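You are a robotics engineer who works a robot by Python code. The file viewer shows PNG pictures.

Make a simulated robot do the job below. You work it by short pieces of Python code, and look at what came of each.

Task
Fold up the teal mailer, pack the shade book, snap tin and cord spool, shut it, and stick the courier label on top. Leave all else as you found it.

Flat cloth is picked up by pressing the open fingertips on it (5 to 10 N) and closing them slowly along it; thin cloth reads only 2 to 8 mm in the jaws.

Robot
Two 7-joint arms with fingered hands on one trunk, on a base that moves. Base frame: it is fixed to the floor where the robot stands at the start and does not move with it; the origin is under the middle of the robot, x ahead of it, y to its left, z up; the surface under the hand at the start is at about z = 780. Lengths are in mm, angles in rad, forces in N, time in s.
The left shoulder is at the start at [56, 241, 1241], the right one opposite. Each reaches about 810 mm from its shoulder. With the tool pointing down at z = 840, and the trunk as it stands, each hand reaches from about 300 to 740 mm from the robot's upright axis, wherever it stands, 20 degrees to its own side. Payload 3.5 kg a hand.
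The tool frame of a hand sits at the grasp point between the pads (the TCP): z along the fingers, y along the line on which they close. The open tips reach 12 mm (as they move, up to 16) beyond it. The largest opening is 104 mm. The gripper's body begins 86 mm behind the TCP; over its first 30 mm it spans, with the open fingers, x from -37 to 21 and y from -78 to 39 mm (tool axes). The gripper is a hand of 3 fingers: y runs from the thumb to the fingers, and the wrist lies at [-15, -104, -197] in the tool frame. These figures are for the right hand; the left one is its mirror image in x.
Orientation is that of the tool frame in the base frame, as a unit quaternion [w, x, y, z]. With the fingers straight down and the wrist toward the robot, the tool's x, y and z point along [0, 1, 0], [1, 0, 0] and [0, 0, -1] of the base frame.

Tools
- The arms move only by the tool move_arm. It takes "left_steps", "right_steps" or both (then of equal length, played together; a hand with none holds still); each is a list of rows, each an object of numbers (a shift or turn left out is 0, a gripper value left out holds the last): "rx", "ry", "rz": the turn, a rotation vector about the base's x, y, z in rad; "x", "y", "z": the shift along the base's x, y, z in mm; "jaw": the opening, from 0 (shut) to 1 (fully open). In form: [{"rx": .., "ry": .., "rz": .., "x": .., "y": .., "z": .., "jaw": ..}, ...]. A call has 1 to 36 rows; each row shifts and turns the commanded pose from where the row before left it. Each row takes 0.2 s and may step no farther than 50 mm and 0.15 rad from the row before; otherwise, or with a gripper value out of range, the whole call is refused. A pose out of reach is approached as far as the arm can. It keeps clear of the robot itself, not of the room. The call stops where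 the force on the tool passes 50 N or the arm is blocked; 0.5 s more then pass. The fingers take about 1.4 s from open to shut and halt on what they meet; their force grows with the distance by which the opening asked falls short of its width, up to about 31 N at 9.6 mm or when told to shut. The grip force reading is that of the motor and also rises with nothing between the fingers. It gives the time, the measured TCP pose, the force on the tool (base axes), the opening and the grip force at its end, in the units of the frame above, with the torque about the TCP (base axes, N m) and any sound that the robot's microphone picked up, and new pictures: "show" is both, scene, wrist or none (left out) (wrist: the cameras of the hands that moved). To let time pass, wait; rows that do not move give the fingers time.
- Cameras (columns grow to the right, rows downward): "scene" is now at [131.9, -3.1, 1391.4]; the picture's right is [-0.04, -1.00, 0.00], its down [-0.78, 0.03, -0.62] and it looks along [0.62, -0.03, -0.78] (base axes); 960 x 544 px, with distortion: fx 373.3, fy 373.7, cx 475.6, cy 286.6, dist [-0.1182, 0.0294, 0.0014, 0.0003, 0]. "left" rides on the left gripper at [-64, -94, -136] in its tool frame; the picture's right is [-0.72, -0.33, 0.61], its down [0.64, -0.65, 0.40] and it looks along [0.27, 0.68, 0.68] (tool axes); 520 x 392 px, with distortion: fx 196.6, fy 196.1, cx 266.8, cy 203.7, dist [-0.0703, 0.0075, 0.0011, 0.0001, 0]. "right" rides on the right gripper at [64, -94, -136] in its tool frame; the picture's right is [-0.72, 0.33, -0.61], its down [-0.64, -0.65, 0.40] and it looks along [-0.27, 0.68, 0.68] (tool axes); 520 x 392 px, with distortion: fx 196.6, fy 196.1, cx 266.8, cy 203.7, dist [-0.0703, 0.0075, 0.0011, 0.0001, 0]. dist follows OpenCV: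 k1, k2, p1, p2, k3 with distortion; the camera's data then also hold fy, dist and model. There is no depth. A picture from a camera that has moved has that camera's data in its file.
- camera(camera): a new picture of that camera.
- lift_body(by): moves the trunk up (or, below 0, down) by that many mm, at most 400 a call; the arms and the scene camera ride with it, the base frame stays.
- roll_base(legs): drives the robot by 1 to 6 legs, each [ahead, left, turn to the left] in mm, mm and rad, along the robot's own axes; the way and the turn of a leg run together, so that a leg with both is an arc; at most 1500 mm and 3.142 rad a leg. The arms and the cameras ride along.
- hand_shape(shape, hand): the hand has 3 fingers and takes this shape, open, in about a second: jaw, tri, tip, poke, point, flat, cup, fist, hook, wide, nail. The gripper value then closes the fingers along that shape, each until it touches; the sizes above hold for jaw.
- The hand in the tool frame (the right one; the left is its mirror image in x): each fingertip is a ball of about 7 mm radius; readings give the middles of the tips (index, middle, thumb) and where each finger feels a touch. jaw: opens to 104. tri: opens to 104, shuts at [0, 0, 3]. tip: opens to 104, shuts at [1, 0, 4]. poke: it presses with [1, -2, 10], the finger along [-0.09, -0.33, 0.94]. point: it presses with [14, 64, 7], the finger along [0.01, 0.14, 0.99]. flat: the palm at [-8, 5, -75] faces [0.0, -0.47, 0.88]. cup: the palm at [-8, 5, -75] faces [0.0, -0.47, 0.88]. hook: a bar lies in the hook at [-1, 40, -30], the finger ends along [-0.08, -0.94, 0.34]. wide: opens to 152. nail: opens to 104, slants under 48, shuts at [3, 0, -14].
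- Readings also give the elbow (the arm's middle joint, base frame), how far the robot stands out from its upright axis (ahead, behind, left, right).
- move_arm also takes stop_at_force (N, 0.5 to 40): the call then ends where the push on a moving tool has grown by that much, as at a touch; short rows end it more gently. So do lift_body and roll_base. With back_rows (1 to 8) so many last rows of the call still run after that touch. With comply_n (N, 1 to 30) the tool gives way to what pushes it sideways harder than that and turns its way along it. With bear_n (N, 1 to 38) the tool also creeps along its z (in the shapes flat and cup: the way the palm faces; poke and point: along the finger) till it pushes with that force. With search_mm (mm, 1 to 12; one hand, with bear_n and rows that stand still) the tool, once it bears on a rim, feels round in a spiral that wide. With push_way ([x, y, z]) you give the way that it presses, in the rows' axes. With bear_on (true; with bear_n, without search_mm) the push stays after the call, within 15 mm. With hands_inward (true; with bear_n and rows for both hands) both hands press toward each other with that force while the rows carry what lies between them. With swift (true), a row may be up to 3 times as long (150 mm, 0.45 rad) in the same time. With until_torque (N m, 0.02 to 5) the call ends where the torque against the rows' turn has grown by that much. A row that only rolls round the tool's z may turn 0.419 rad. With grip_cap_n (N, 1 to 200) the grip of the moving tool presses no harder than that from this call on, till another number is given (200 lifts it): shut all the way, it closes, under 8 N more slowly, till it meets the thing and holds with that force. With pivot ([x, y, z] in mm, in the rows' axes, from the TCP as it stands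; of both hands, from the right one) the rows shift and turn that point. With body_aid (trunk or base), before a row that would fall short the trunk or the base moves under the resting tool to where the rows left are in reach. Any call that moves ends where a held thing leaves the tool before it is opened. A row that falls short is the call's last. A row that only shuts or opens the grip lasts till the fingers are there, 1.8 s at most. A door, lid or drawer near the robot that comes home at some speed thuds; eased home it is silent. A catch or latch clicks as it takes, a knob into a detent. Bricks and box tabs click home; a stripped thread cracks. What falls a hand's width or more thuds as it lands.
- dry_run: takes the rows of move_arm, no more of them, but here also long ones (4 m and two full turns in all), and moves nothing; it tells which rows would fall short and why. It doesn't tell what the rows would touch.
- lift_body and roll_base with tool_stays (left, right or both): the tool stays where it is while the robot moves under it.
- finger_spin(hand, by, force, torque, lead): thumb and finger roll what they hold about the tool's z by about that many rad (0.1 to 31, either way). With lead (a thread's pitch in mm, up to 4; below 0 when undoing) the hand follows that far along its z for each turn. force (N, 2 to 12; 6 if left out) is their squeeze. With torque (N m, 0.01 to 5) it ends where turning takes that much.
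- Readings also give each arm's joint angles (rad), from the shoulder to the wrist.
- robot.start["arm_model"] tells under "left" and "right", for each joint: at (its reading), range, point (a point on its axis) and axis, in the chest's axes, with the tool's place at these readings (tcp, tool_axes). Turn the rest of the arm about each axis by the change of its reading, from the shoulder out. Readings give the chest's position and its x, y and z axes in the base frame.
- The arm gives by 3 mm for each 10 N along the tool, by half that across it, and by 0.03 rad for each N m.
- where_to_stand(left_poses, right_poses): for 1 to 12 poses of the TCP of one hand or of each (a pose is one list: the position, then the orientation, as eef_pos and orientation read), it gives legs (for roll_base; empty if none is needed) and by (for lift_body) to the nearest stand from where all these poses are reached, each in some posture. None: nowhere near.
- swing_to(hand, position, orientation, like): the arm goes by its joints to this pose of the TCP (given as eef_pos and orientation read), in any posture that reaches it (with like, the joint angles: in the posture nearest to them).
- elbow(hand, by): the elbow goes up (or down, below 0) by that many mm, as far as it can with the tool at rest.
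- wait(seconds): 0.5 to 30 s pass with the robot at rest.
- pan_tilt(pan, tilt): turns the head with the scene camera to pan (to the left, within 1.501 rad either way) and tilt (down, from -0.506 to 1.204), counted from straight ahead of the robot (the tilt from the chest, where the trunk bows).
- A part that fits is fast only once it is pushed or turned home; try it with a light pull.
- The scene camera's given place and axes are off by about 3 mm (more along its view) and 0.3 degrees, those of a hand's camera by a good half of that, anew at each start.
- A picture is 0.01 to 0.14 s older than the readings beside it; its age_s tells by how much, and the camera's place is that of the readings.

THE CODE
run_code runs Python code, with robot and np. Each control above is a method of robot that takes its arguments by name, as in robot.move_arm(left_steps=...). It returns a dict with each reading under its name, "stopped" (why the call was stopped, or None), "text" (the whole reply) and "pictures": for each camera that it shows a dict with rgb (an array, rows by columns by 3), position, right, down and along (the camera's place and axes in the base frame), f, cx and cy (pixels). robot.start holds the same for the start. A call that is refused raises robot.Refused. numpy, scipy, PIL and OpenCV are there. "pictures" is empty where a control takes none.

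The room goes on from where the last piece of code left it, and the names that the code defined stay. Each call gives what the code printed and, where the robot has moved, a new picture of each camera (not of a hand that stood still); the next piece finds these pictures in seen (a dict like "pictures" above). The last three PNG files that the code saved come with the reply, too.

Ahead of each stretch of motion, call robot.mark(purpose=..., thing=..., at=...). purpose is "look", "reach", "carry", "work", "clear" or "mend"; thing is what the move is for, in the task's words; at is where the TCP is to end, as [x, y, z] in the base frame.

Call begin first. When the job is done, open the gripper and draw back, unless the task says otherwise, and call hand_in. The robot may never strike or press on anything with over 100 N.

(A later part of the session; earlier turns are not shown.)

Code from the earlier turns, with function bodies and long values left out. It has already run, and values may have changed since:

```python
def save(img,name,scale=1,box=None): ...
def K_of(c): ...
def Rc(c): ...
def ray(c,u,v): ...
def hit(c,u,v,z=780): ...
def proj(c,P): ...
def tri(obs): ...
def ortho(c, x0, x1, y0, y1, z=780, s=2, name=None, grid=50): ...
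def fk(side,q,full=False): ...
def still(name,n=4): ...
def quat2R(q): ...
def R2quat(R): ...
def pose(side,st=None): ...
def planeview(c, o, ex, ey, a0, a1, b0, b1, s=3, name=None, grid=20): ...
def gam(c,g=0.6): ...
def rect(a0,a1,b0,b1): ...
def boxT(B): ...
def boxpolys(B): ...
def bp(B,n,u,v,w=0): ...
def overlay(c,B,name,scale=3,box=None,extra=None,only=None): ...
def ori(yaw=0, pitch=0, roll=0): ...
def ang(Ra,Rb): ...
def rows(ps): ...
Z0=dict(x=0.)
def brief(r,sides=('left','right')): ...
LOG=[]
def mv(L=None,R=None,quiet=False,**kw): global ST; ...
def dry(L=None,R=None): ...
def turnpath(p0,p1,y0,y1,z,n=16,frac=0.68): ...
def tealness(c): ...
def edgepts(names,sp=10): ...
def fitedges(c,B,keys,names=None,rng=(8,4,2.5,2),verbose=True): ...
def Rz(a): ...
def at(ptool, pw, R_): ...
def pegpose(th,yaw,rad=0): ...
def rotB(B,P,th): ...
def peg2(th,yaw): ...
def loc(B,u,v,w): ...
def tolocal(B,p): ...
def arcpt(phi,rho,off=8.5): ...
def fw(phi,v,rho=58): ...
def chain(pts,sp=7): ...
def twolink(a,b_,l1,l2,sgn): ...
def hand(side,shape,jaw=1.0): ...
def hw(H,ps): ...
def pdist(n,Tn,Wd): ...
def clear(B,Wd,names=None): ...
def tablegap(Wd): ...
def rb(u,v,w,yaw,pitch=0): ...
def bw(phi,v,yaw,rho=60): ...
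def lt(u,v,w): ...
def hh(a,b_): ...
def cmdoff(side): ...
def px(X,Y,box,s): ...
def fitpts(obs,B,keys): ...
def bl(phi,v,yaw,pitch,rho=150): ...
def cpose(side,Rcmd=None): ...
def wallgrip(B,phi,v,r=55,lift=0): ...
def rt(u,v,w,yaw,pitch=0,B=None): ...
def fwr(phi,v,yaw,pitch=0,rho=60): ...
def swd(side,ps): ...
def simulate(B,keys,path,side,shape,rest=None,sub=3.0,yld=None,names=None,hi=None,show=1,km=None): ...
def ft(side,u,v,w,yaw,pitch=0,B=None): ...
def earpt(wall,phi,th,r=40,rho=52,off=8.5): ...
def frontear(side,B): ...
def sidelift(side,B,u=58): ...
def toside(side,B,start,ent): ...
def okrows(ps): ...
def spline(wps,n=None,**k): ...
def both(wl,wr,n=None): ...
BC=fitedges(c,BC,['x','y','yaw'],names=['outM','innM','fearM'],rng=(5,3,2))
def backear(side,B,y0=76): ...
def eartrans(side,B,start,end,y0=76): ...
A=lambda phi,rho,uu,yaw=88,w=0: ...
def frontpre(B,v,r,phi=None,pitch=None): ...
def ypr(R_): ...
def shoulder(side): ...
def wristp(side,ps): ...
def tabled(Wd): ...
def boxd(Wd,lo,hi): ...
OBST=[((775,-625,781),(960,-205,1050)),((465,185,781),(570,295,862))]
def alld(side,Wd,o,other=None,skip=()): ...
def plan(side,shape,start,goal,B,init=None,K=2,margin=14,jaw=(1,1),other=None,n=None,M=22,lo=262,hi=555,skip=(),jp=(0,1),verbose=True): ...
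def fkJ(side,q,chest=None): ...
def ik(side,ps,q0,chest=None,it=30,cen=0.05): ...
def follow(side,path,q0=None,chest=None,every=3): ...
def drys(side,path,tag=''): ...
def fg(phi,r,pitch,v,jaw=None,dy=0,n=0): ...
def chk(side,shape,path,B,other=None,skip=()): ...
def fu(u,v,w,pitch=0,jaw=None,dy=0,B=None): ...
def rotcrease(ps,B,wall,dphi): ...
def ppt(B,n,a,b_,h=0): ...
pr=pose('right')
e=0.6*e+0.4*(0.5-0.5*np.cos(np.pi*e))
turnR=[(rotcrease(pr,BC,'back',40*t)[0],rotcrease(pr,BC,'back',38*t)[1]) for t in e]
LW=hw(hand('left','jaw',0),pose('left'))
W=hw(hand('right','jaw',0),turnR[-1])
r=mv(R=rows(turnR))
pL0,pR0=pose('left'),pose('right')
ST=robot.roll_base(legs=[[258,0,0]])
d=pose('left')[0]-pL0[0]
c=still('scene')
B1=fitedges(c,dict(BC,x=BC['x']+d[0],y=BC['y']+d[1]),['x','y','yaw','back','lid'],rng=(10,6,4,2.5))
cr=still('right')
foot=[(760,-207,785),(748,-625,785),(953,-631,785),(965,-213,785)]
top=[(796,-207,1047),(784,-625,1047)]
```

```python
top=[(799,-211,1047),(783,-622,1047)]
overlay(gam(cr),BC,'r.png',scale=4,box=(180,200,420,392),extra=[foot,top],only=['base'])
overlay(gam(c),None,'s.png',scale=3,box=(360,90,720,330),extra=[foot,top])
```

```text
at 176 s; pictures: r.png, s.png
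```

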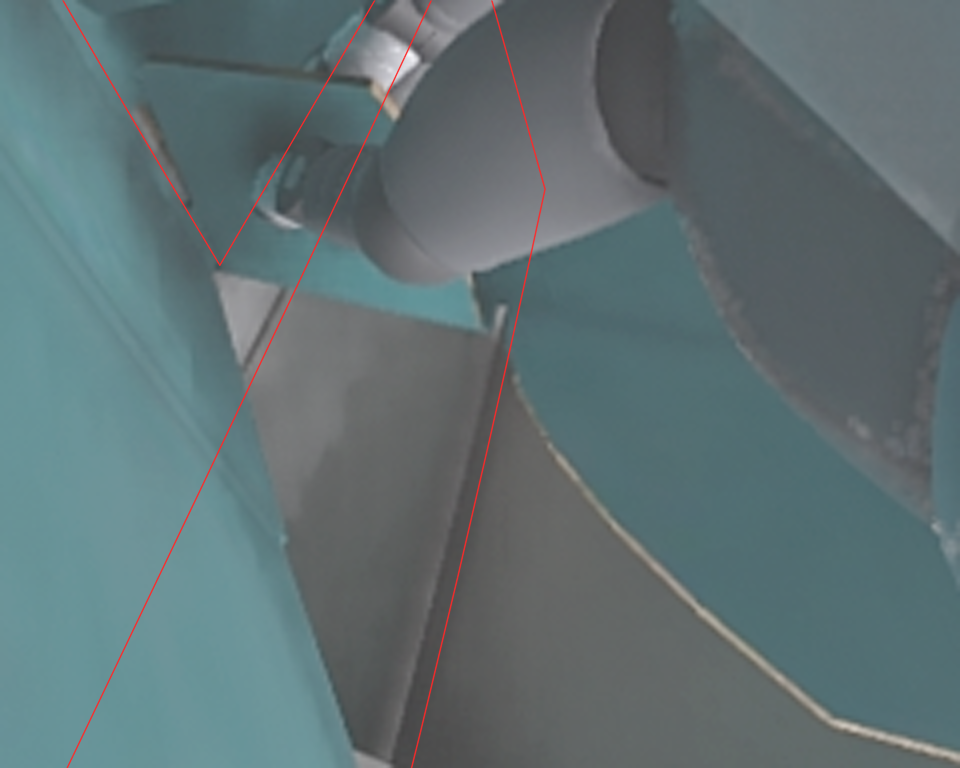

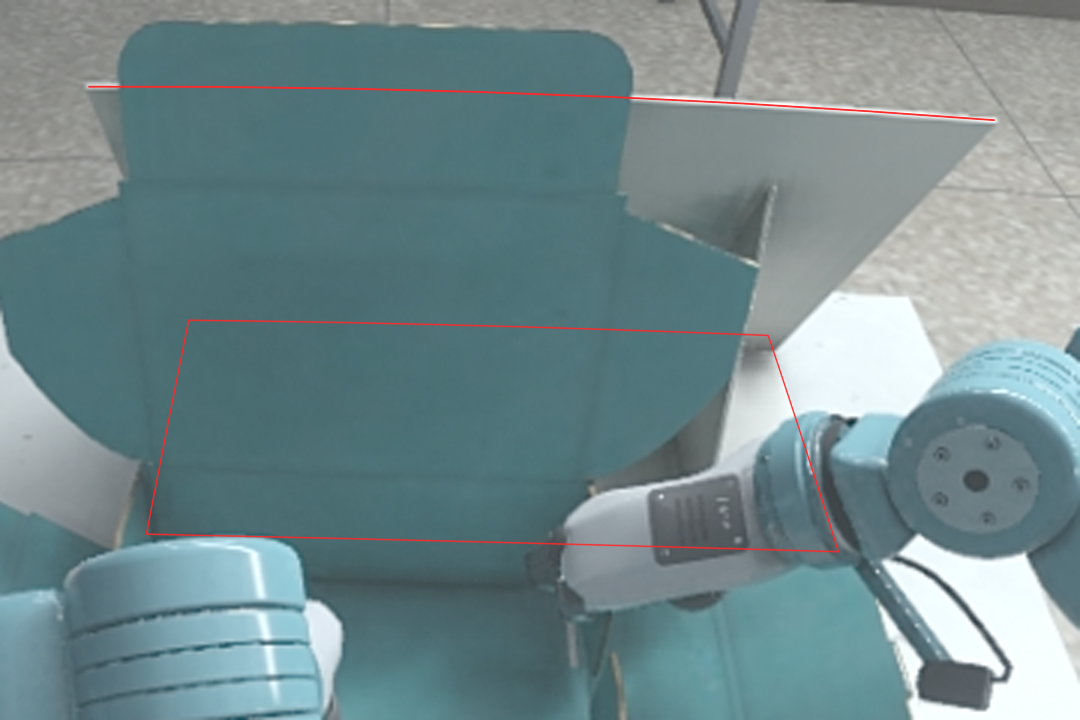

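```python
for X,Y in ((281,290),(243,362),(220,268)):
    u_,v_=180+(X+.5)/4-.5,200+(Y+.5)/4-.5
    print([np.round(tolocal(BC,hit(cr,u_,v_,z)),1) for z in (781,783,785)], np.round(hit(cr,u_,v_,781)))
print(np.round(tolocal(BC,np.array(top[0]))),np.round(tolocal(BC,np.array(top[1]))))
```

```text
[array([-114. ,  108.8,   -1.6]), array([-111.4,  110.6,    0.4]), array([-108.8,  112.4,    2.4])] [ 752. -446.  781.]
[array([-113.2,  135.1,   -1.6]), array([-110.6,  136.5,    0.4]), array([-108. ,  138. ,    2.4])] [ 750. -472.  781.]
[array([-84.6, 124.6,  -1.6]), array([-82.4, 126.2,   0.4]), array([-80.3, 127.8,   2.4])] [ 722. -460.  781.]
[-151. -128.  264.] [-153.  284.  264.]
at 176 s; pictures: none, as the robot has not moved
```

```python
def hity(c,u,v,y):
    d=ray(c,u,v); d=d[1] if isinstance(d,tuple) else d; o_=np.array(c['position']); return o_+d*(y-o_[1])/d[1]
for X,Y in ((775,187),(760,275),(738,365),(722,440)):
    u_,v_=360+(X+.5)/3-.5,90+(Y+.5)/3-.5
    print([np.round(hity(c,u_,v_,y)) for y in (-550,-557,-564)])
print('plate bottom corner',np.round(hit(c,360+775/3,90+348/3,784)))
overlay(gam(c),None,'s.png',scale=8,box=(560,130,680,260))
```

```text
[array([ 831., -550.,  979.]), array([ 847., -557.,  969.]), array([ 864., -564.,  959.])]
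[array([ 815., -550.,  935.]), array([ 831., -557.,  923.]), array([ 847., -564.,  912.])]
[array([ 806., -550.,  880.]), array([ 821., -557.,  867.]), array([ 837., -564.,  854.])]
[array([ 793., -550.,  833.]), array([ 808., -557.,  818.]), array([ 824., -564.,  804.])]
plate bottom corner [ 939. -634.  784.]
at 176 s; pictures: s.png
```

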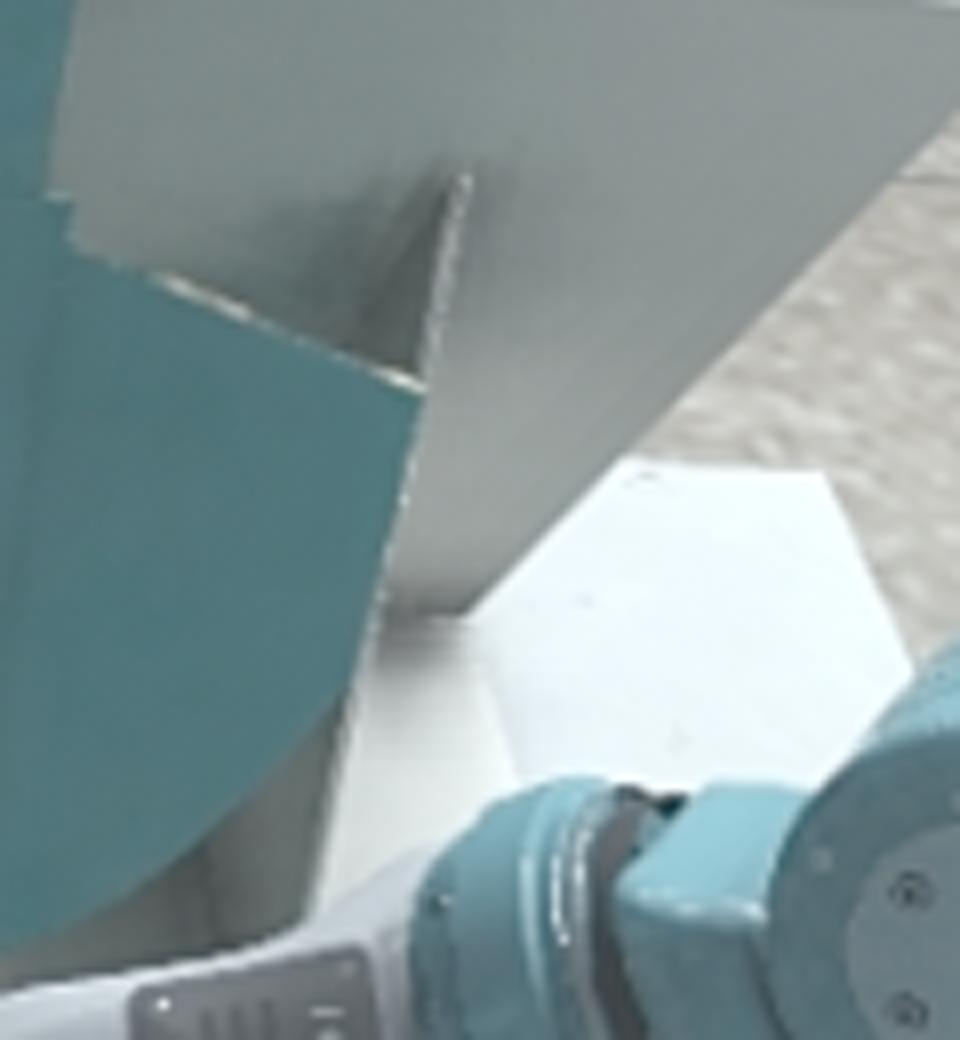

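```python
pl,pr=pose('left'),pose('right'); fw_=Rz(BC['yaw'])@np.array([-1.,0,0])
def pushpose(s,dz,db):
    q=rotcrease(pr,BC,'back',db); return (q[0]+fw_*s+[0,0,dz],rotcrease(pr,BC,'back',db*0.5)[1])
S=[(0,0,0),(5,4,0),(14,7,1),(26,8,2.5),(38,8,4),(47,6.5,5),(50,4,5.2)]
PR=[pushpose(*s) for s in S]; PL=[(pl[0]+fw_*s[0],pl[1]) for s in S]
robot.mark(purpose='carry',thing='teal mailer',at=[float(x) for x in PL[-1][0]])
r=mv(L=rows(PL),R=rows(PR),stop_at_force=8)
c=still('scene'); B1=dict(BC,x=BC['x']+fw_[0]*50,y=BC['y']+fw_[1]*50,back=84,z=784,tilt=[0,1,0]); B1=fitedges(c,B1,['x','y','yaw','back'],rng=(8,6,4,2.5))
overlay(gam(c),B1,'s.png',scale=2,box=(200,0,800,444))
cr=still('right'); overlay(gam(cr),B1,'r.png',scale=2)
```

```text
t 179.3 stopped: None
left [ 618.9 -308.   824.9] z-axis [-0.13, 0.01, -0.99] y-axis [0.99, -0.03, -0.13] F [-1.1, 0.7, 0.2] M [-0.02, -0.03, 0.01] w 3.0 g 31.0 q [1.15, 0.31, -1.26, 1.91, 0.52, -1.72, 1.3] elbow [478.9, -21.1, 978.8]
right [ 726.6 -461.8  831.1] z-axis [0.5, 0.05, -0.87] y-axis [-0.06, 1.0, 0.02] F [-0.3, -0.3, 1.0] M [0.04, -0.01, 0.0] w 0.1 g 30.8 q [0.97, 0.67, -0.87, 1.66, 1.28, -0.97, -1.16] elbow [422.4, -738.8, 972.8]
  >> left_touch: [[-5.5, -3.3, 3.1], [11.2, -4.3, 1.4], [-0.2, -8.0, 0.5]]
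  >> right_touch: [[6.1, 0.1, 3.3], [-9.4, -1.1, 2.5], [-0.5, -3.2, 2.5]]
  >> left joints allow a turn about the tool's z of: [3.142, -2.094]
  >> right joints allow a turn about the tool's z of: [1.745, -3.316]
fit {'x': 696.2, 'y': -333.8, 'yaw': 176.9, 'back': 85.3} n 52 of 204 med 0.32
at 179 s; pictures: scene, right, left, s.png, r.png
```

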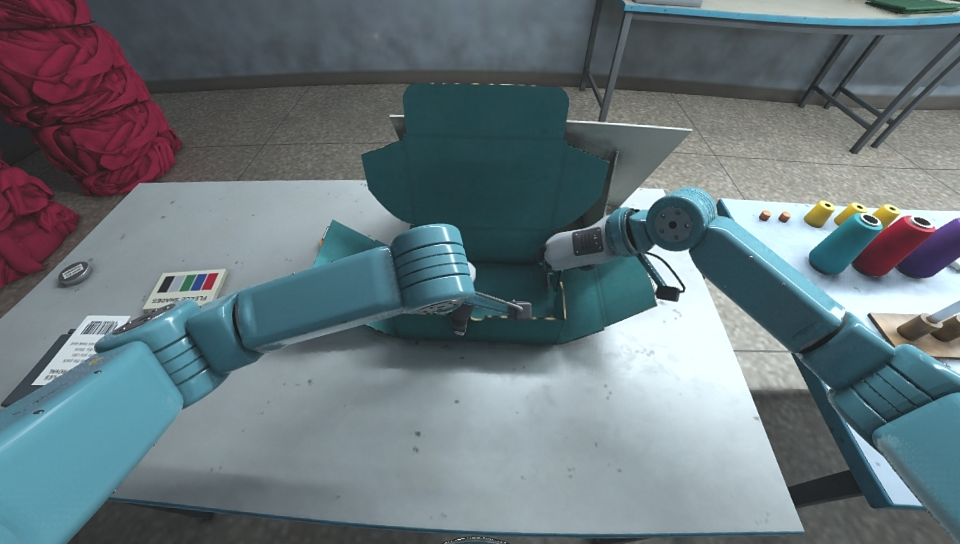

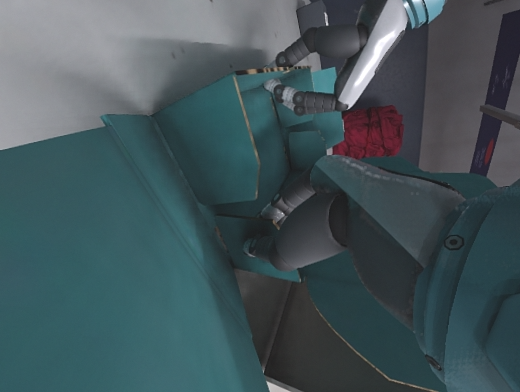

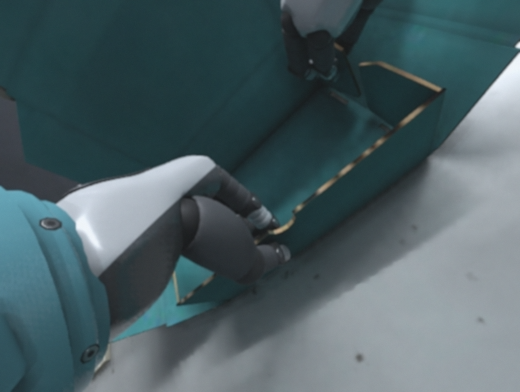

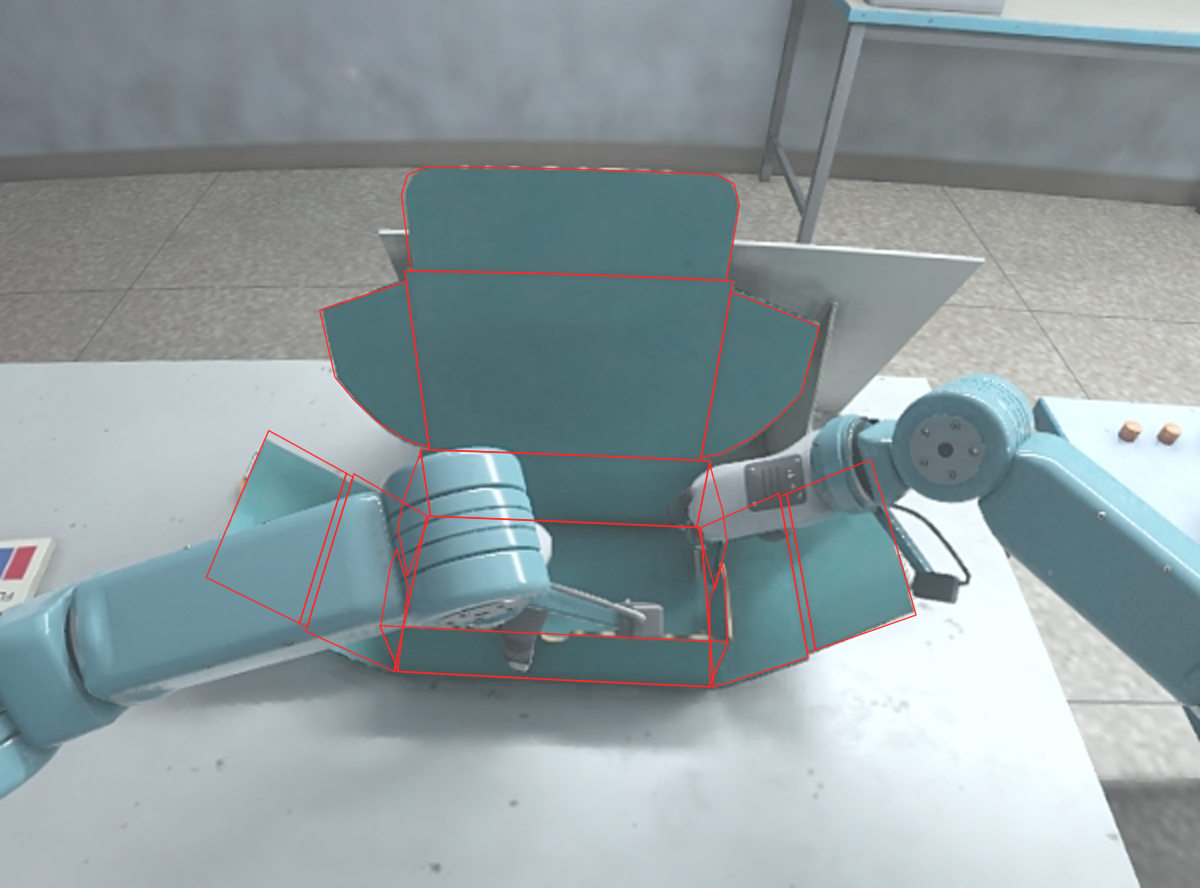

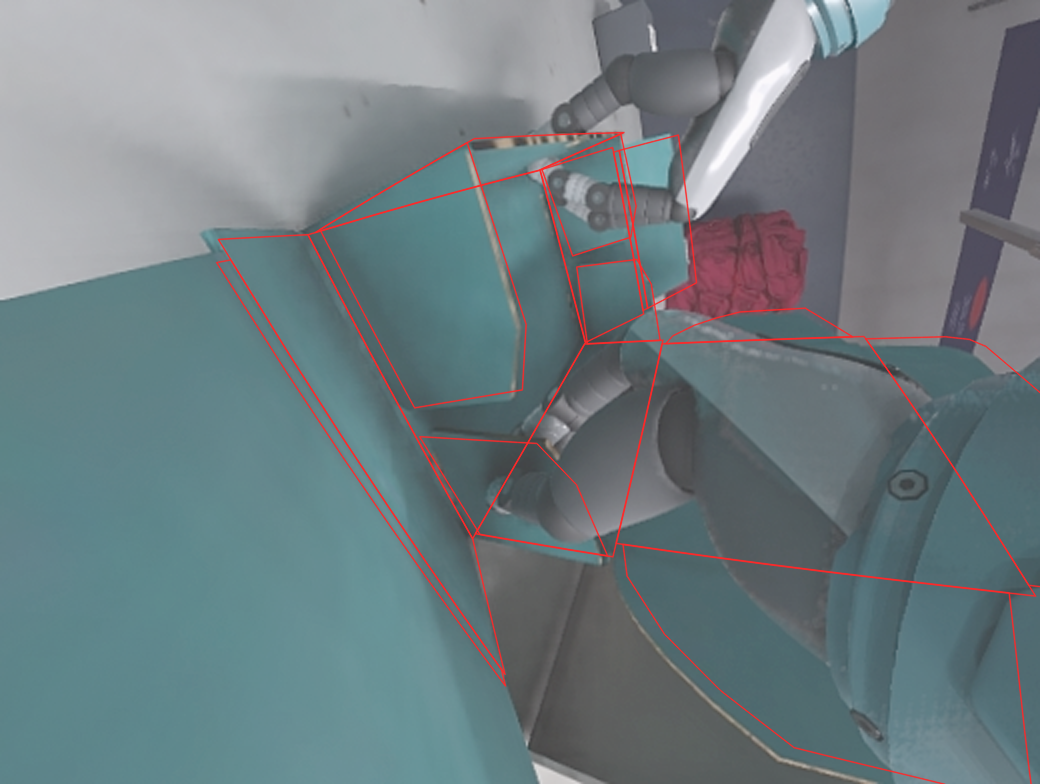

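```python
print(c['position'])
overlay(gam(c),None,'s.png',scale=8,box=(370,90,470,170),extra=[top])
overlay(gam(c),None,'s2.png',scale=6,box=(550,100,710,230),extra=[top,foot])
cl=still('left'); overlay(gam(cl),B1,'l.png',scale=2)
```

```text
[ 317.4 -329.6 1289.1]
at 179 s; pictures: s.png, s2.png, l.png
```

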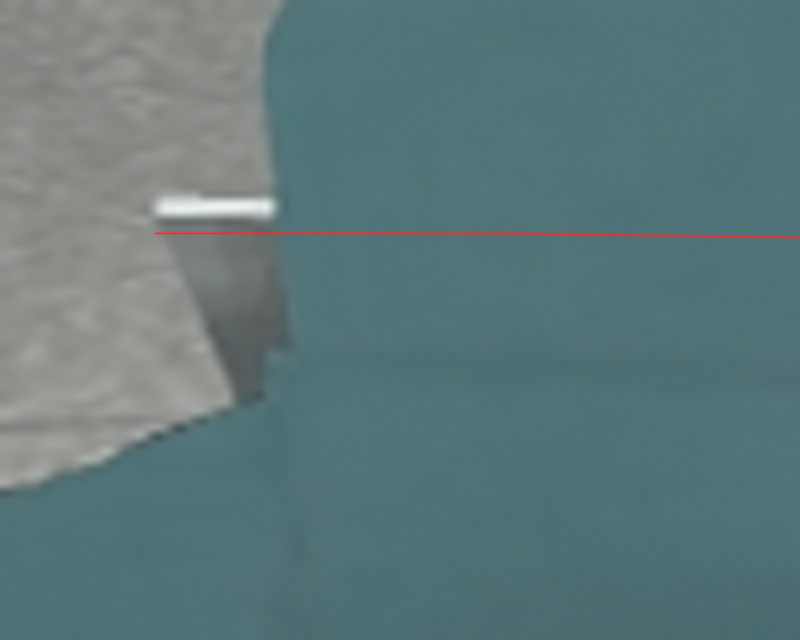

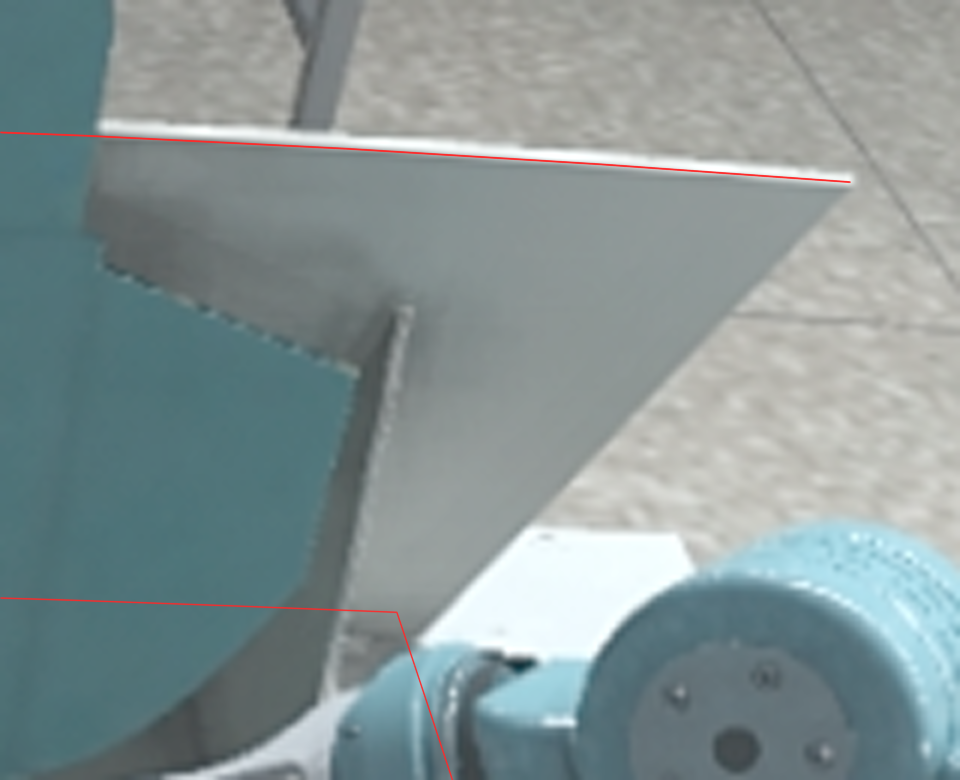

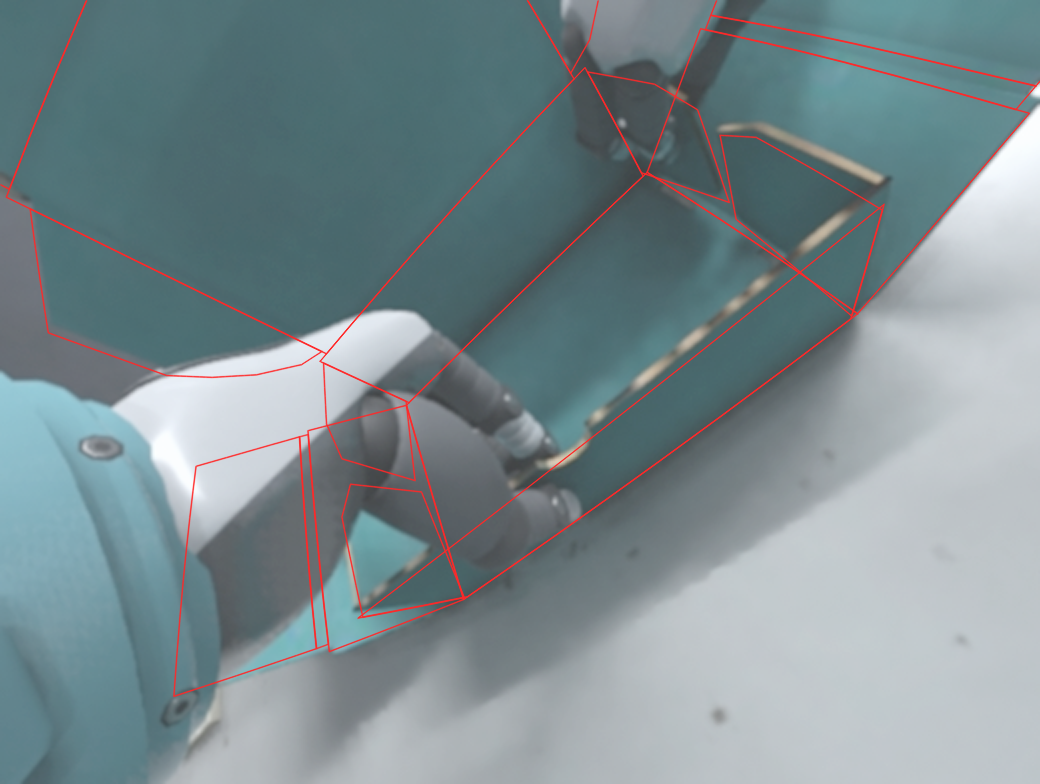

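```python
BC.update(x=695,y=-334,yaw=177.1,back=85,front=88,z=783.6,outP=39,outM=40,bearP=86,lid=0)
OBST[0]=((787,-625,781),(960,-205,1050))
def rp(side,v,w,pitch,jaw,u=12,dy=0,B=None,tip='f'):
    # pose that puts the mean fingertip (or thumb tip / TCP) at box-local (u,v,w); v counted outward
    B=B or BC; sg=1 if side=='right' else -1; h=7+52*jaw
    pt={'f':(-2.5*sg,h,3.7),'t':(0,-h,2.5),'c':(0,0,0)}[tip]
    p,R_=at(pt,loc(B,u,sg*v,w),ori(B['yaw']-180+sg*(90-dy),pitch)); return (p,R_,jaw)
# depth limit of the final pinch
Bf=dict(BC,outP=90,topP=90,innP=90,bearP=90,fearP=90)
for jw in (0.3,0.1):
  for pit in (0,-6,6):
    print(jw,pit,[(w,min(clear(Bf,hw(hand('right','jaw',jw),rp('right',134.6,w,pit,jw,tip='t')),['topP','outP']).values())) for w in (45,38,32,26,20)])
J=0.3
def rollpath(side,J=0.3,B=None,u=12,phi0=39):
    W_=lambda phi,rho,pit,dy,off=8.5: rp(side,125.5+arcpt(phi,rho,off)[0],arcpt(phi,rho,off)[1],pit,J,u,dy,B)
    def T_(th,rho,pit):
        t=np.radians(th); a=np.radians(min(th*0.75,100)); hv,hw_=-6.5*np.sin(a),78+6.5*np.cos(a)
        return rp(side,124.5+hv-rho*np.sin(t)+8.5*np.cos(t),hw_+rho*np.cos(t)+8.5*np.sin(t),pit,J,u,0,B)
    ent=[W_(phi0,176,40,18,22),W_(phi0,146,42,16,16)]
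    up=[ent[-1],W_(phi0+8,140,42,14),W_(62,138,40,9),W_(78,138,38,4),T_(0,53,36)]
    ov=[up[-1],T_(22,50,35),T_(45,43,33),T_(68,33,28),T_(90,28,20),T_(115,29,12),rp(side,134.5,52,5,J,u,0,B,'t'),rp(side,134.5,34,2,J,u,0,B,'t')]
    return ent,up,ov
ent,up,ov=rollpath('right')
full=spline(ent,n=2)+spline(up,n=8)[1:]+spline(ov,n=14)[1:]
Bs,rs=simulate(BC,['outP','topP','innP'],full,'right','jaw',hi={'outP':91,'topP':108},km={'topP':3,'innP':3},yld={'outP':50,'topP':16,'innP':16})
LW=hw(hand('left','jaw',0),pose('left')); chk('right','jaw',full,dict(BC),other=LW,skip=('outP','topP','innP'))
```

```text
0.3 0 [(45, -1.2), (38, -1.2), (32, -1.2), (26, -1.2), (20, -1.2)]
0.3 -6 [(45, -3.6), (38, -3.6), (32, -3.6), (26, -3.6), (20, -3.6)]
0.3 6 [(45, 0.1), (38, 0.1), (32, 0.1), (26, 0.1), (20, 0.1)]
0.1 0 [(45, 0.1), (38, 0.1), (32, 0.1), (26, 0.1), (20, 0.1)]
0.1 -6 [(45, -1.4), (38, -1.4), (32, -1.4), (26, -1.4), (20, -1.4)]
0.1 6 [(45, 0.1), (38, 0.1), (32, 0.1), (26, 0.1), (20, -1.7)]
1 {'outP': 35, 'topP': 0, 'innP': 0} [('innP', 13)] table 53 swd 487
2 {'outP': 39, 'topP': 1, 'innP': 1} [('innP', 16)] table 45 swd 489
3 {'outP': 44, 'topP': 1, 'innP': 1} [('innP', 17)] table 51 swd 486
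4 {'outP': 49, 'topP': 3, 'innP': 3} [('innP', 17)] table 63 swd 480
5 {'outP': 56, 'topP': 3, 'innP': 3} [('innP', 4)] table 75 swd 477
6 {'outP': 61, 'topP': 4, 'innP': 4} [('innP', 4)] table 86 swd 475
7 {'outP': 66, 'topP': 5, 'innP': 4} [('innP', 3)] table 95 swd 474
8 {'outP': 74, 'topP': 5, 'innP': 4} [('innP', 13)] table 102 swd 475
9 {'outP': 81, 'topP': 6, 'innP': 5} [('innP', 13)] table 106 swd 476
10 {'outP': 84, 'topP': 7, 'innP': 6} [('innP', 0)] table 107 swd 478
11 {'outP': 88, 'topP': 7, 'innP': 6} [('innP', 0)] table 106 swd 476
12 {'outP': 90, 'topP': 13, 'innP': 12} [('innP', 0)] table 102 swd 473
13 {'outP': 90, 'topP': 27, 'innP': 17} [('innP', 0)] table 90 swd 473
14 {'outP': 90, 'topP': 40, 'innP': 19} [('innP', 0)] table 81 swd 472
15 {'outP': 90, 'topP': 50, 'innP': 20} [('outP', 25), ('topP', 25), ('innP', 0)] table 76 swd 471
16 {'outP': 90, 'topP': 57, 'innP': 20} [('outP', 25), ('topP', 25), ('innP', 0)] table 73 swd 469
17 {'outP': 90, 'topP': 64, 'innP': 20} [('outP', 25), ('innP', 0)] table 71 swd 467
18 {'outP': 90, 'topP': 72, 'innP': 21} [('outP', 25), ('innP', 0)] table 68 swd 466
19 {'outP': 90, 'topP': 80, 'innP': 22} [('fearP', 25), ('outP', 25), ('innP', 0)] table 65 swd 464
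20 {'outP': 90, 'topP': 88, 'innP': 23} [('fearP', 25), ('outP', 25), ('innP', 0)] table 61 swd 464
21 {'outP': 90, 'topP': 97, 'innP': 25} [('fearP', 25), ('outP', 25), ('innP', 0)] table 56 swd 464
22 {'outP': 89, 'topP': 107, 'innP': 26} [('fearP', 25), ('outP', 25), ('innP', 0)] table 50 swd 466
23 {'outP': 89, 'topP': 107, 'innP': 39} [('fearP', 27), ('outP', 28), ('innP', 13)] table 39 swd 469
24 {'outP': 90, 'topP': 107, 'innP': 45} [('fearP', 28), ('outP', 28), ('innP', 0)] table 29 swd 471
table:61/485 table:53/487 table:45/489 table:51/486 table:63/480 table:75/477 fearP:77/475 fearP:70/474 fearP:65/475 fearP:60/476 fearP:54/478 fearP:48/476 fearP:36/473 fearP:21/473 fearP:13/472 fearP:8/471 fearP:6/469 fearP:4/467 fearP:2/466 fearP:-0/464 fearP:-2/464 fearP:-1/464 fearP:-0/466 fearP:-0/469 fearP:-1/471
at 179 s; pictures: none, as the robot has not moved
```

```python
J=0.32
def rollpath(side,J=0.32,B=None,u=10,phi0=39,vt=135.3,dy0=14):
    W_=lambda phi,rho,pit,dy,off=8.5: rp(side,125.5+arcpt(phi,rho,off)[0],arcpt(phi,rho,off)[1],pit,J,u,dy,B)
    def T_(th,rho,pit):
        t=np.radians(th); a=np.radians(min(th*0.75,100)); hv,hw_=-6.5*np.sin(a),78+6.5*np.cos(a)
        return rp(side,124.5+hv-rho*np.sin(t)+8.5*np.cos(t),hw_+rho*np.cos(t)+8.5*np.sin(t),pit,J,u,0,B)
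    H=lambda w,pit,dv=0: rp(side,vt+dv,w,pit,J,u,0,B,'t')
    ent=[W_(phi0,178,44,dy0,28),W_(phi0,150,45,dy0,21)]
    up=[ent[-1],W_(phi0+7,143,45,dy0*.8,12),W_(62,139,42,dy0*.5),W_(78,138,38,dy0*.2),T_(0,54,34)]
    ov=[up[-1],T_(22,50,29),T_(45,43,22),H(92,15,-1.5),H(76,10),H(58,7),H(42,5),H(27,4)]
    return ent,up,ov
ent,up,ov=rollpath('right')
full=spline(ent,n=2)+spline(up,n=8)[1:]+spline(ov,n=14)[1:]
Bs,rs=simulate(BC,['outP','topP','innP'],full,'right','jaw',hi={'outP':91,'topP':108},km={'topP':3,'innP':3},yld={'outP':50,'topP':16,'innP':16})
pr=pose('right'); out0=(pr[0]-pr[1][:,2]*48,pr[1],J)
tr=plan('right','jaw',out0,ent[0],BC,jaw=(J,J),other=LW,init=[(loc(BC,0,200,160),ori(84,12,-15)),(loc(BC,10,290,130),ori(76,38,-3))])
chk('right','jaw',spline([(pr[0],pr[1],J),out0],n=3),BC)
drys('right',spline([pr,out0],n=2)+tr[1:]+full[1:])
follow('right',spline([pr,out0],n=2)+tr[1:]+full[1:],every=6)
```

```text
1 {'outP': 35, 'topP': 0, 'innP': 0} [] table 47 swd 510
2 {'outP': 36, 'topP': 0, 'innP': 0} [('innP', 15)] table 41 swd 508
3 {'outP': 39, 'topP': 1, 'innP': 1} [('innP', 16)] table 47 swd 505
4 {'outP': 47, 'topP': 1, 'innP': 1} [('innP', 16)] table 58 swd 500
5 {'outP': 53, 'topP': 2, 'innP': 2} [('innP', 16)] table 71 swd 494
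6 {'outP': 59, 'topP': 4, 'innP': 3} [('innP', 3)] table 83 swd 488
7 {'outP': 66, 'topP': 5, 'innP': 4} [('innP', 3)] table 92 swd 484
8 {'outP': 73, 'topP': 5, 'innP': 4} [('innP', 13)] table 100 swd 481
9 {'outP': 81, 'topP': 6, 'innP': 5} [('innP', 13)] table 106 swd 478
10 {'outP': 84, 'topP': 7, 'innP': 6} [('innP', 13)] table 108 swd 477
11 {'outP': 87, 'topP': 7, 'innP': 6} [('innP', 0)] table 108 swd 475
12 {'outP': 90, 'topP': 8, 'innP': 7} [('innP', 0)] table 108 swd 471
13 {'outP': 90, 'topP': 13, 'innP': 11} [('innP', 0)] table 106 swd 467
14 {'outP': 90, 'topP': 18, 'innP': 15} [('innP', 0)] table 103 swd 465
15 {'outP': 90, 'topP': 25, 'innP': 16} [('innP', 0)] table 99 swd 464
16 {'outP': 90, 'topP': 32, 'innP': 18} [('innP', 0)] table 96 swd 463
17 {'outP': 90, 'topP': 38, 'innP': 19} [('innP', 0)] table 92 swd 463
18 {'outP': 90, 'topP': 46, 'innP': 21} [('innP', 0)] table 87 swd 464
19 {'outP': 90, 'topP': 56, 'innP': 23} [('innP', 0)] table 80 swd 464
20 {'outP': 89, 'topP': 73, 'innP': 26} [('outP', 25), ('topP', 25), ('innP', 0)] table 71 swd 465
21 {'outP': 89, 'topP': 92, 'innP': 30} [('outP', 25), ('innP', 0)] table 58 swd 467
22 {'outP': 88, 'topP': 106, 'innP': 32} [('outP', 25), ('innP', 0)] table 43 swd 470
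23 {'outP': 88, 'topP': 107, 'innP': 42} [('outP', 28), ('innP', 0)] table 29 swd 473
24 {'outP': 88, 'topP': 107, 'innP': 46} [('outP', 28), ('innP', 0)] table 22 swd 475
9 rows bearP:19/401 bearP:25/405 innP:33/413 innP:23/426 innP:14/440 innP:19/456 innP:23/472 innP:15/487 innP:15/501 innP:24/513
outP:11/435 bearP:14/426 bearP:14/409 bearP:19/401
 every row is in reach
0 [0.98, 0.67, -0.87, 1.65, 1.28, -0.97, -1.15] err 0 elbow [ 424. -740.  976.]
6 [0.9, 0.94, -0.59, 1.63, 1.93, -1.16, -1.31] err 0 elbow [ 377. -804. 1011.]
12 [0.58, 0.81, -0.27, 1.21, 2.27, -1.35, -1.58] err 0 elbow [ 341. -783.  953.]
18 [0.73, 0.7, -0.33, 1.38, 2.07, -1.36, -1.33] err 0 elbow [ 380. -757.  951.]
24 [0.92, 0.61, -0.53, 1.48, 1.84, -1.33, -1.09] err 0 elbow [ 423. -732.  967.]
30 [1.04, 0.57, -0.73, 1.5, 1.62, -1.33, -0.93] err 0 elbow [ 446. -718.  982.]
35 [1.04, 0.54, -0.85, 1.43, 1.49, -1.29, -0.94] err 0 elbow [ 449. -706.  976.]
at 179 s; pictures: scene
```

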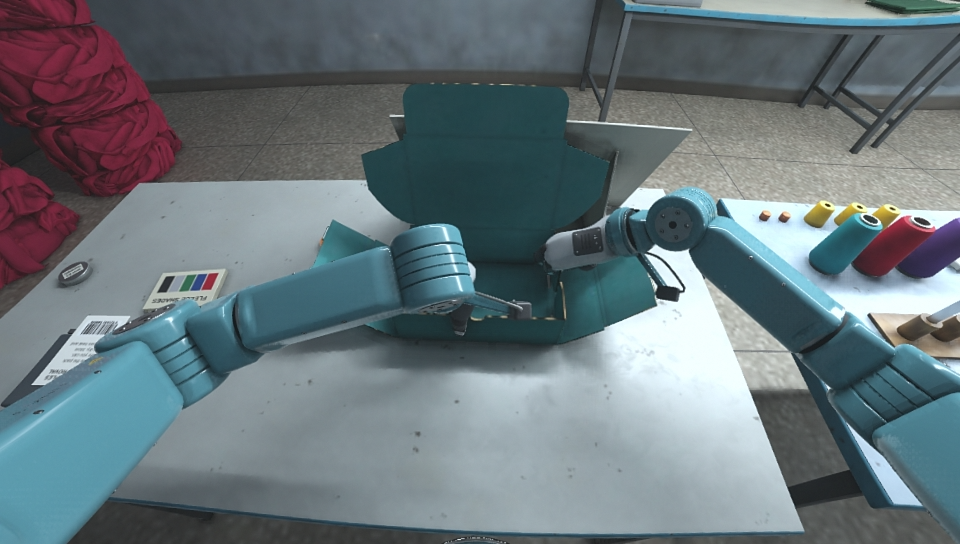

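```python
robot.mark(purpose='work',thing='teal mailer front wall',at=[float(x) for x in pose('left')[0]])
r=mv(L=[Z0]*3,bear_n=14,bear_on=True); print(r['left_fingertips'])
robot.mark(purpose='reach',thing='teal mailer right side wall',at=[float(x) for x in ent[0][0]])
pr=pose('right'); out0=(pr[0]-pr[1][:,2]*48,pr[1],J)
pathR=[(pr[0],pr[1],0.0),(pr[0],pr[1],J),(pr[0]-pr[1][:,2]*14,pr[1],J),(pr[0]-pr[1][:,2]*34,pr[1],J)]+tr[1:]
print(okrows(pathR))
r=mv(R=[dict(jaw=J)]+rows(pathR[1:]))
c=still('scene'); B1=fitedges(c,dict(BC,tilt=[0,0.8,0]),['x','y','yaw','back','lid','outP'],rng=(8,6,4,2.5))
overlay(gam(c),B1,'s.png',scale=2,box=(200,0,800,444))
cr=still('right'); overlay(gam(cr),B1,'r.png',scale=2)
cl=still('left'); overlay(gam(cl),B1,'l.png',scale=2)
```

```text
t 180.2 stopped: None
left [ 620.7 -307.8  824.9] z-axis [-0.12, 0.0, -0.99] y-axis [0.99, -0.03, -0.12] F [-1.5, 0.8, 15.4] M [-0.01, 0.06, 0.02] w 3.0 g 30.8 q [1.14, 0.31, -1.26, 1.91, 0.51, -1.7, 1.3] elbow [476.6, -23.4, 977.4]
right [ 726.5 -462.   830.3] z-axis [0.5, 0.04, -0.86] y-axis [-0.06, 1.0, 0.01] F [1.7, -1.0, 1.4] M [0.03, -0.04, -0.04] w 0.1 g 31.1 q [0.97, 0.67, -0.87, 1.66, 1.28, -0.96, -1.16] elbow [422.3, -740.8, 975.2]
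  >> left_mean force: [-1.58, 1.26, 10.99]
  >> left_still pressing with: 14
  >> left_touch: [[-7.0, -5.5, 1.4], [12.4, -4.0, 3.4], [-0.2, -8.3, 0.9]]
  >> right_mean force: [0.35, -0.38, 0.84]
  >> right_touch: [[7.0, 1.0, 4.5], [-9.6, -0.9, 3.0], [0.4, -2.4, 2.7]]
  >> left joints allow a turn about the tool's z of: [3.142, -2.094]
[[-6.1, -0.8, 1.9], [10.4, 0.1, -0.6], [0.4, -11.8, 1.0]]
True
t 185.0 stopped: None
left [ 620.1 -308.8  823. ] z-axis [-0.12, 0.0, -0.99] y-axis [0.99, -0.04, -0.12] F [-0.4, -1.7, 14.7] M [0.0, 0.01, -0.02] w 2.1 g 31.4 q [1.14, 0.31, -1.26, 1.91, 0.51, -1.7, 1.3] elbow [478.4, -22.7, 977.6]
right [ 663.8 -630.6  859.9] z-axis [0.2, 0.66, -0.72] y-axis [0.21, 0.69, 0.69] F [0.4, 0.3, -0.2] M [0.03, -0.01, 0.03] w 32.2 g 0.1 q [0.62, 0.88, -0.37, 1.19, 2.37, -1.34, -1.62] elbow [343.2, -795.6, 969.1]
  >> left_still pressing with: 14
  >> left_touch: [[-5.5, -3.9, 1.7], [14.3, -3.7, 5.4], [0.3, -8.0, 0.8]]
  >> right joints allow a turn about the tool's z of: [1.222, -1.571]
fit {'x': 691.4, 'y': -334.6, 'yaw': 177.1, 'back': 80.1, 'lid': 4.6, 'outP': 42.8} n 84 of 204 med 0.26
at 185 s; pictures: scene, right, s.png, r.png, l.png
```

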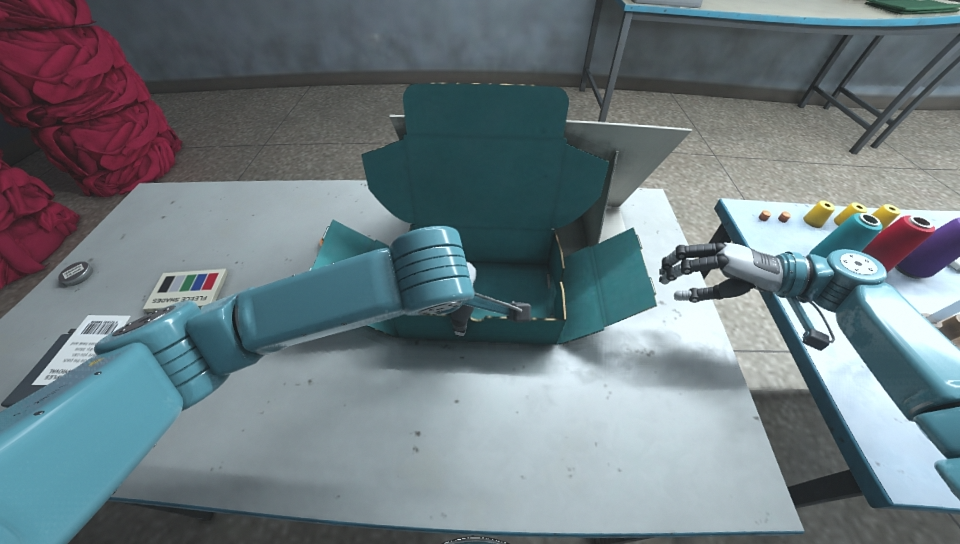

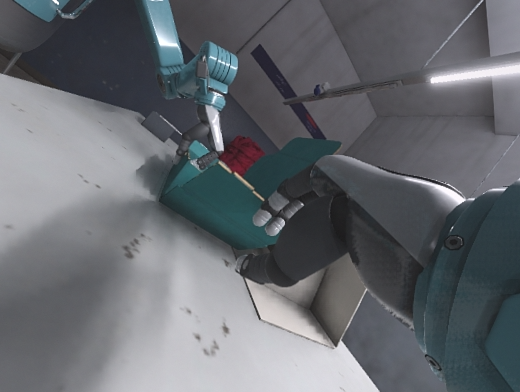

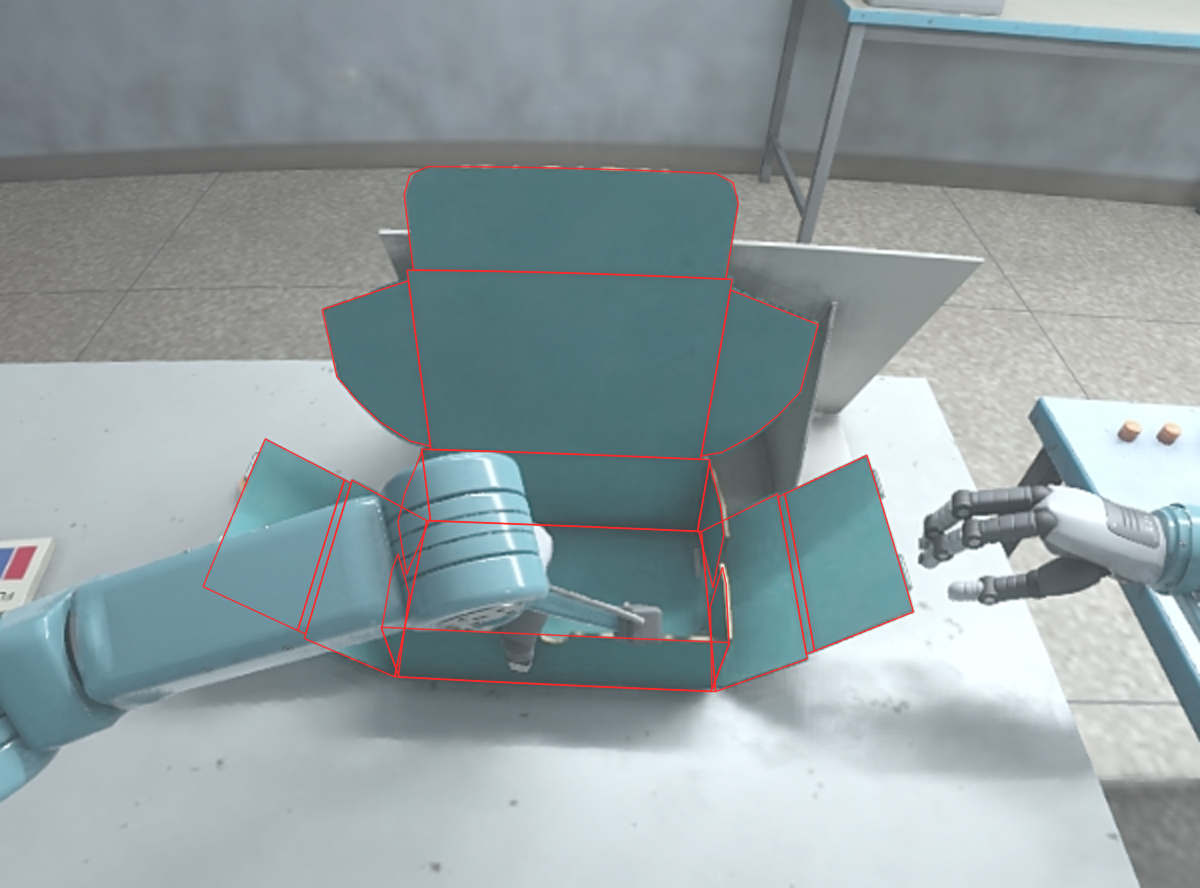

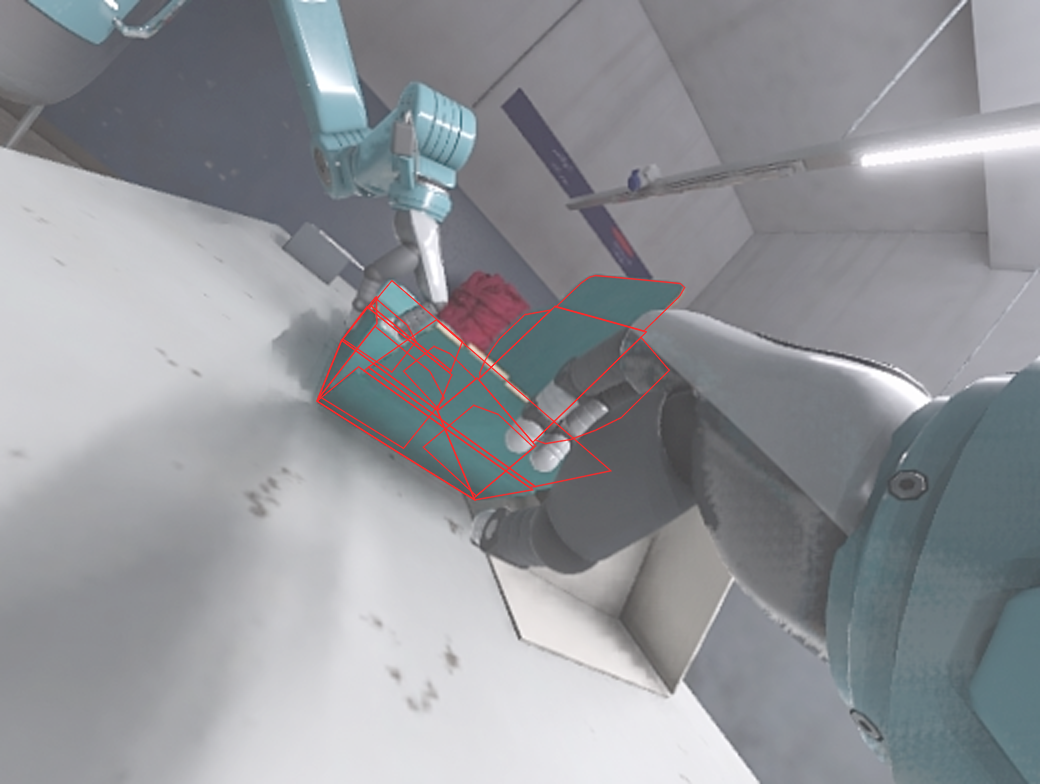

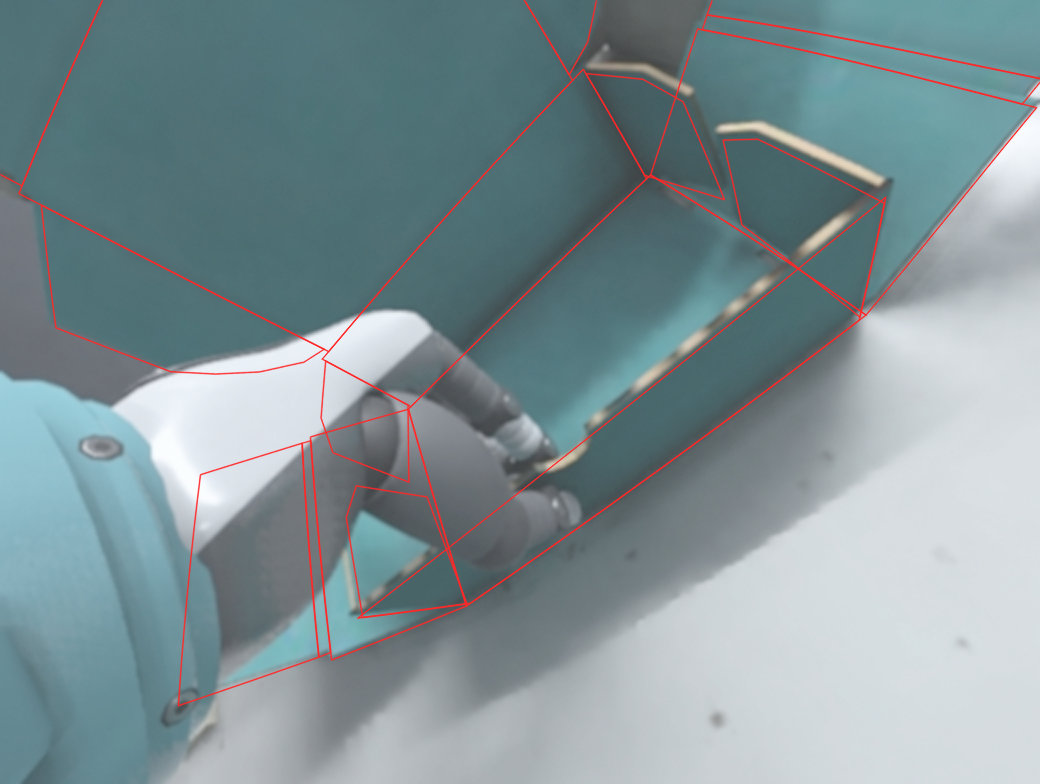

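```python
c=still('scene',6); cl=still('left',6)
bs=(520,200,620,360); bl_=(280,10,460,170)
overlay(gam(c),None,'s.png',scale=7,box=bs); overlay(gam(cl),None,'l.png',scale=6,box=bl_)
```

```text
at 185 s; pictures: s.png, l.png
```

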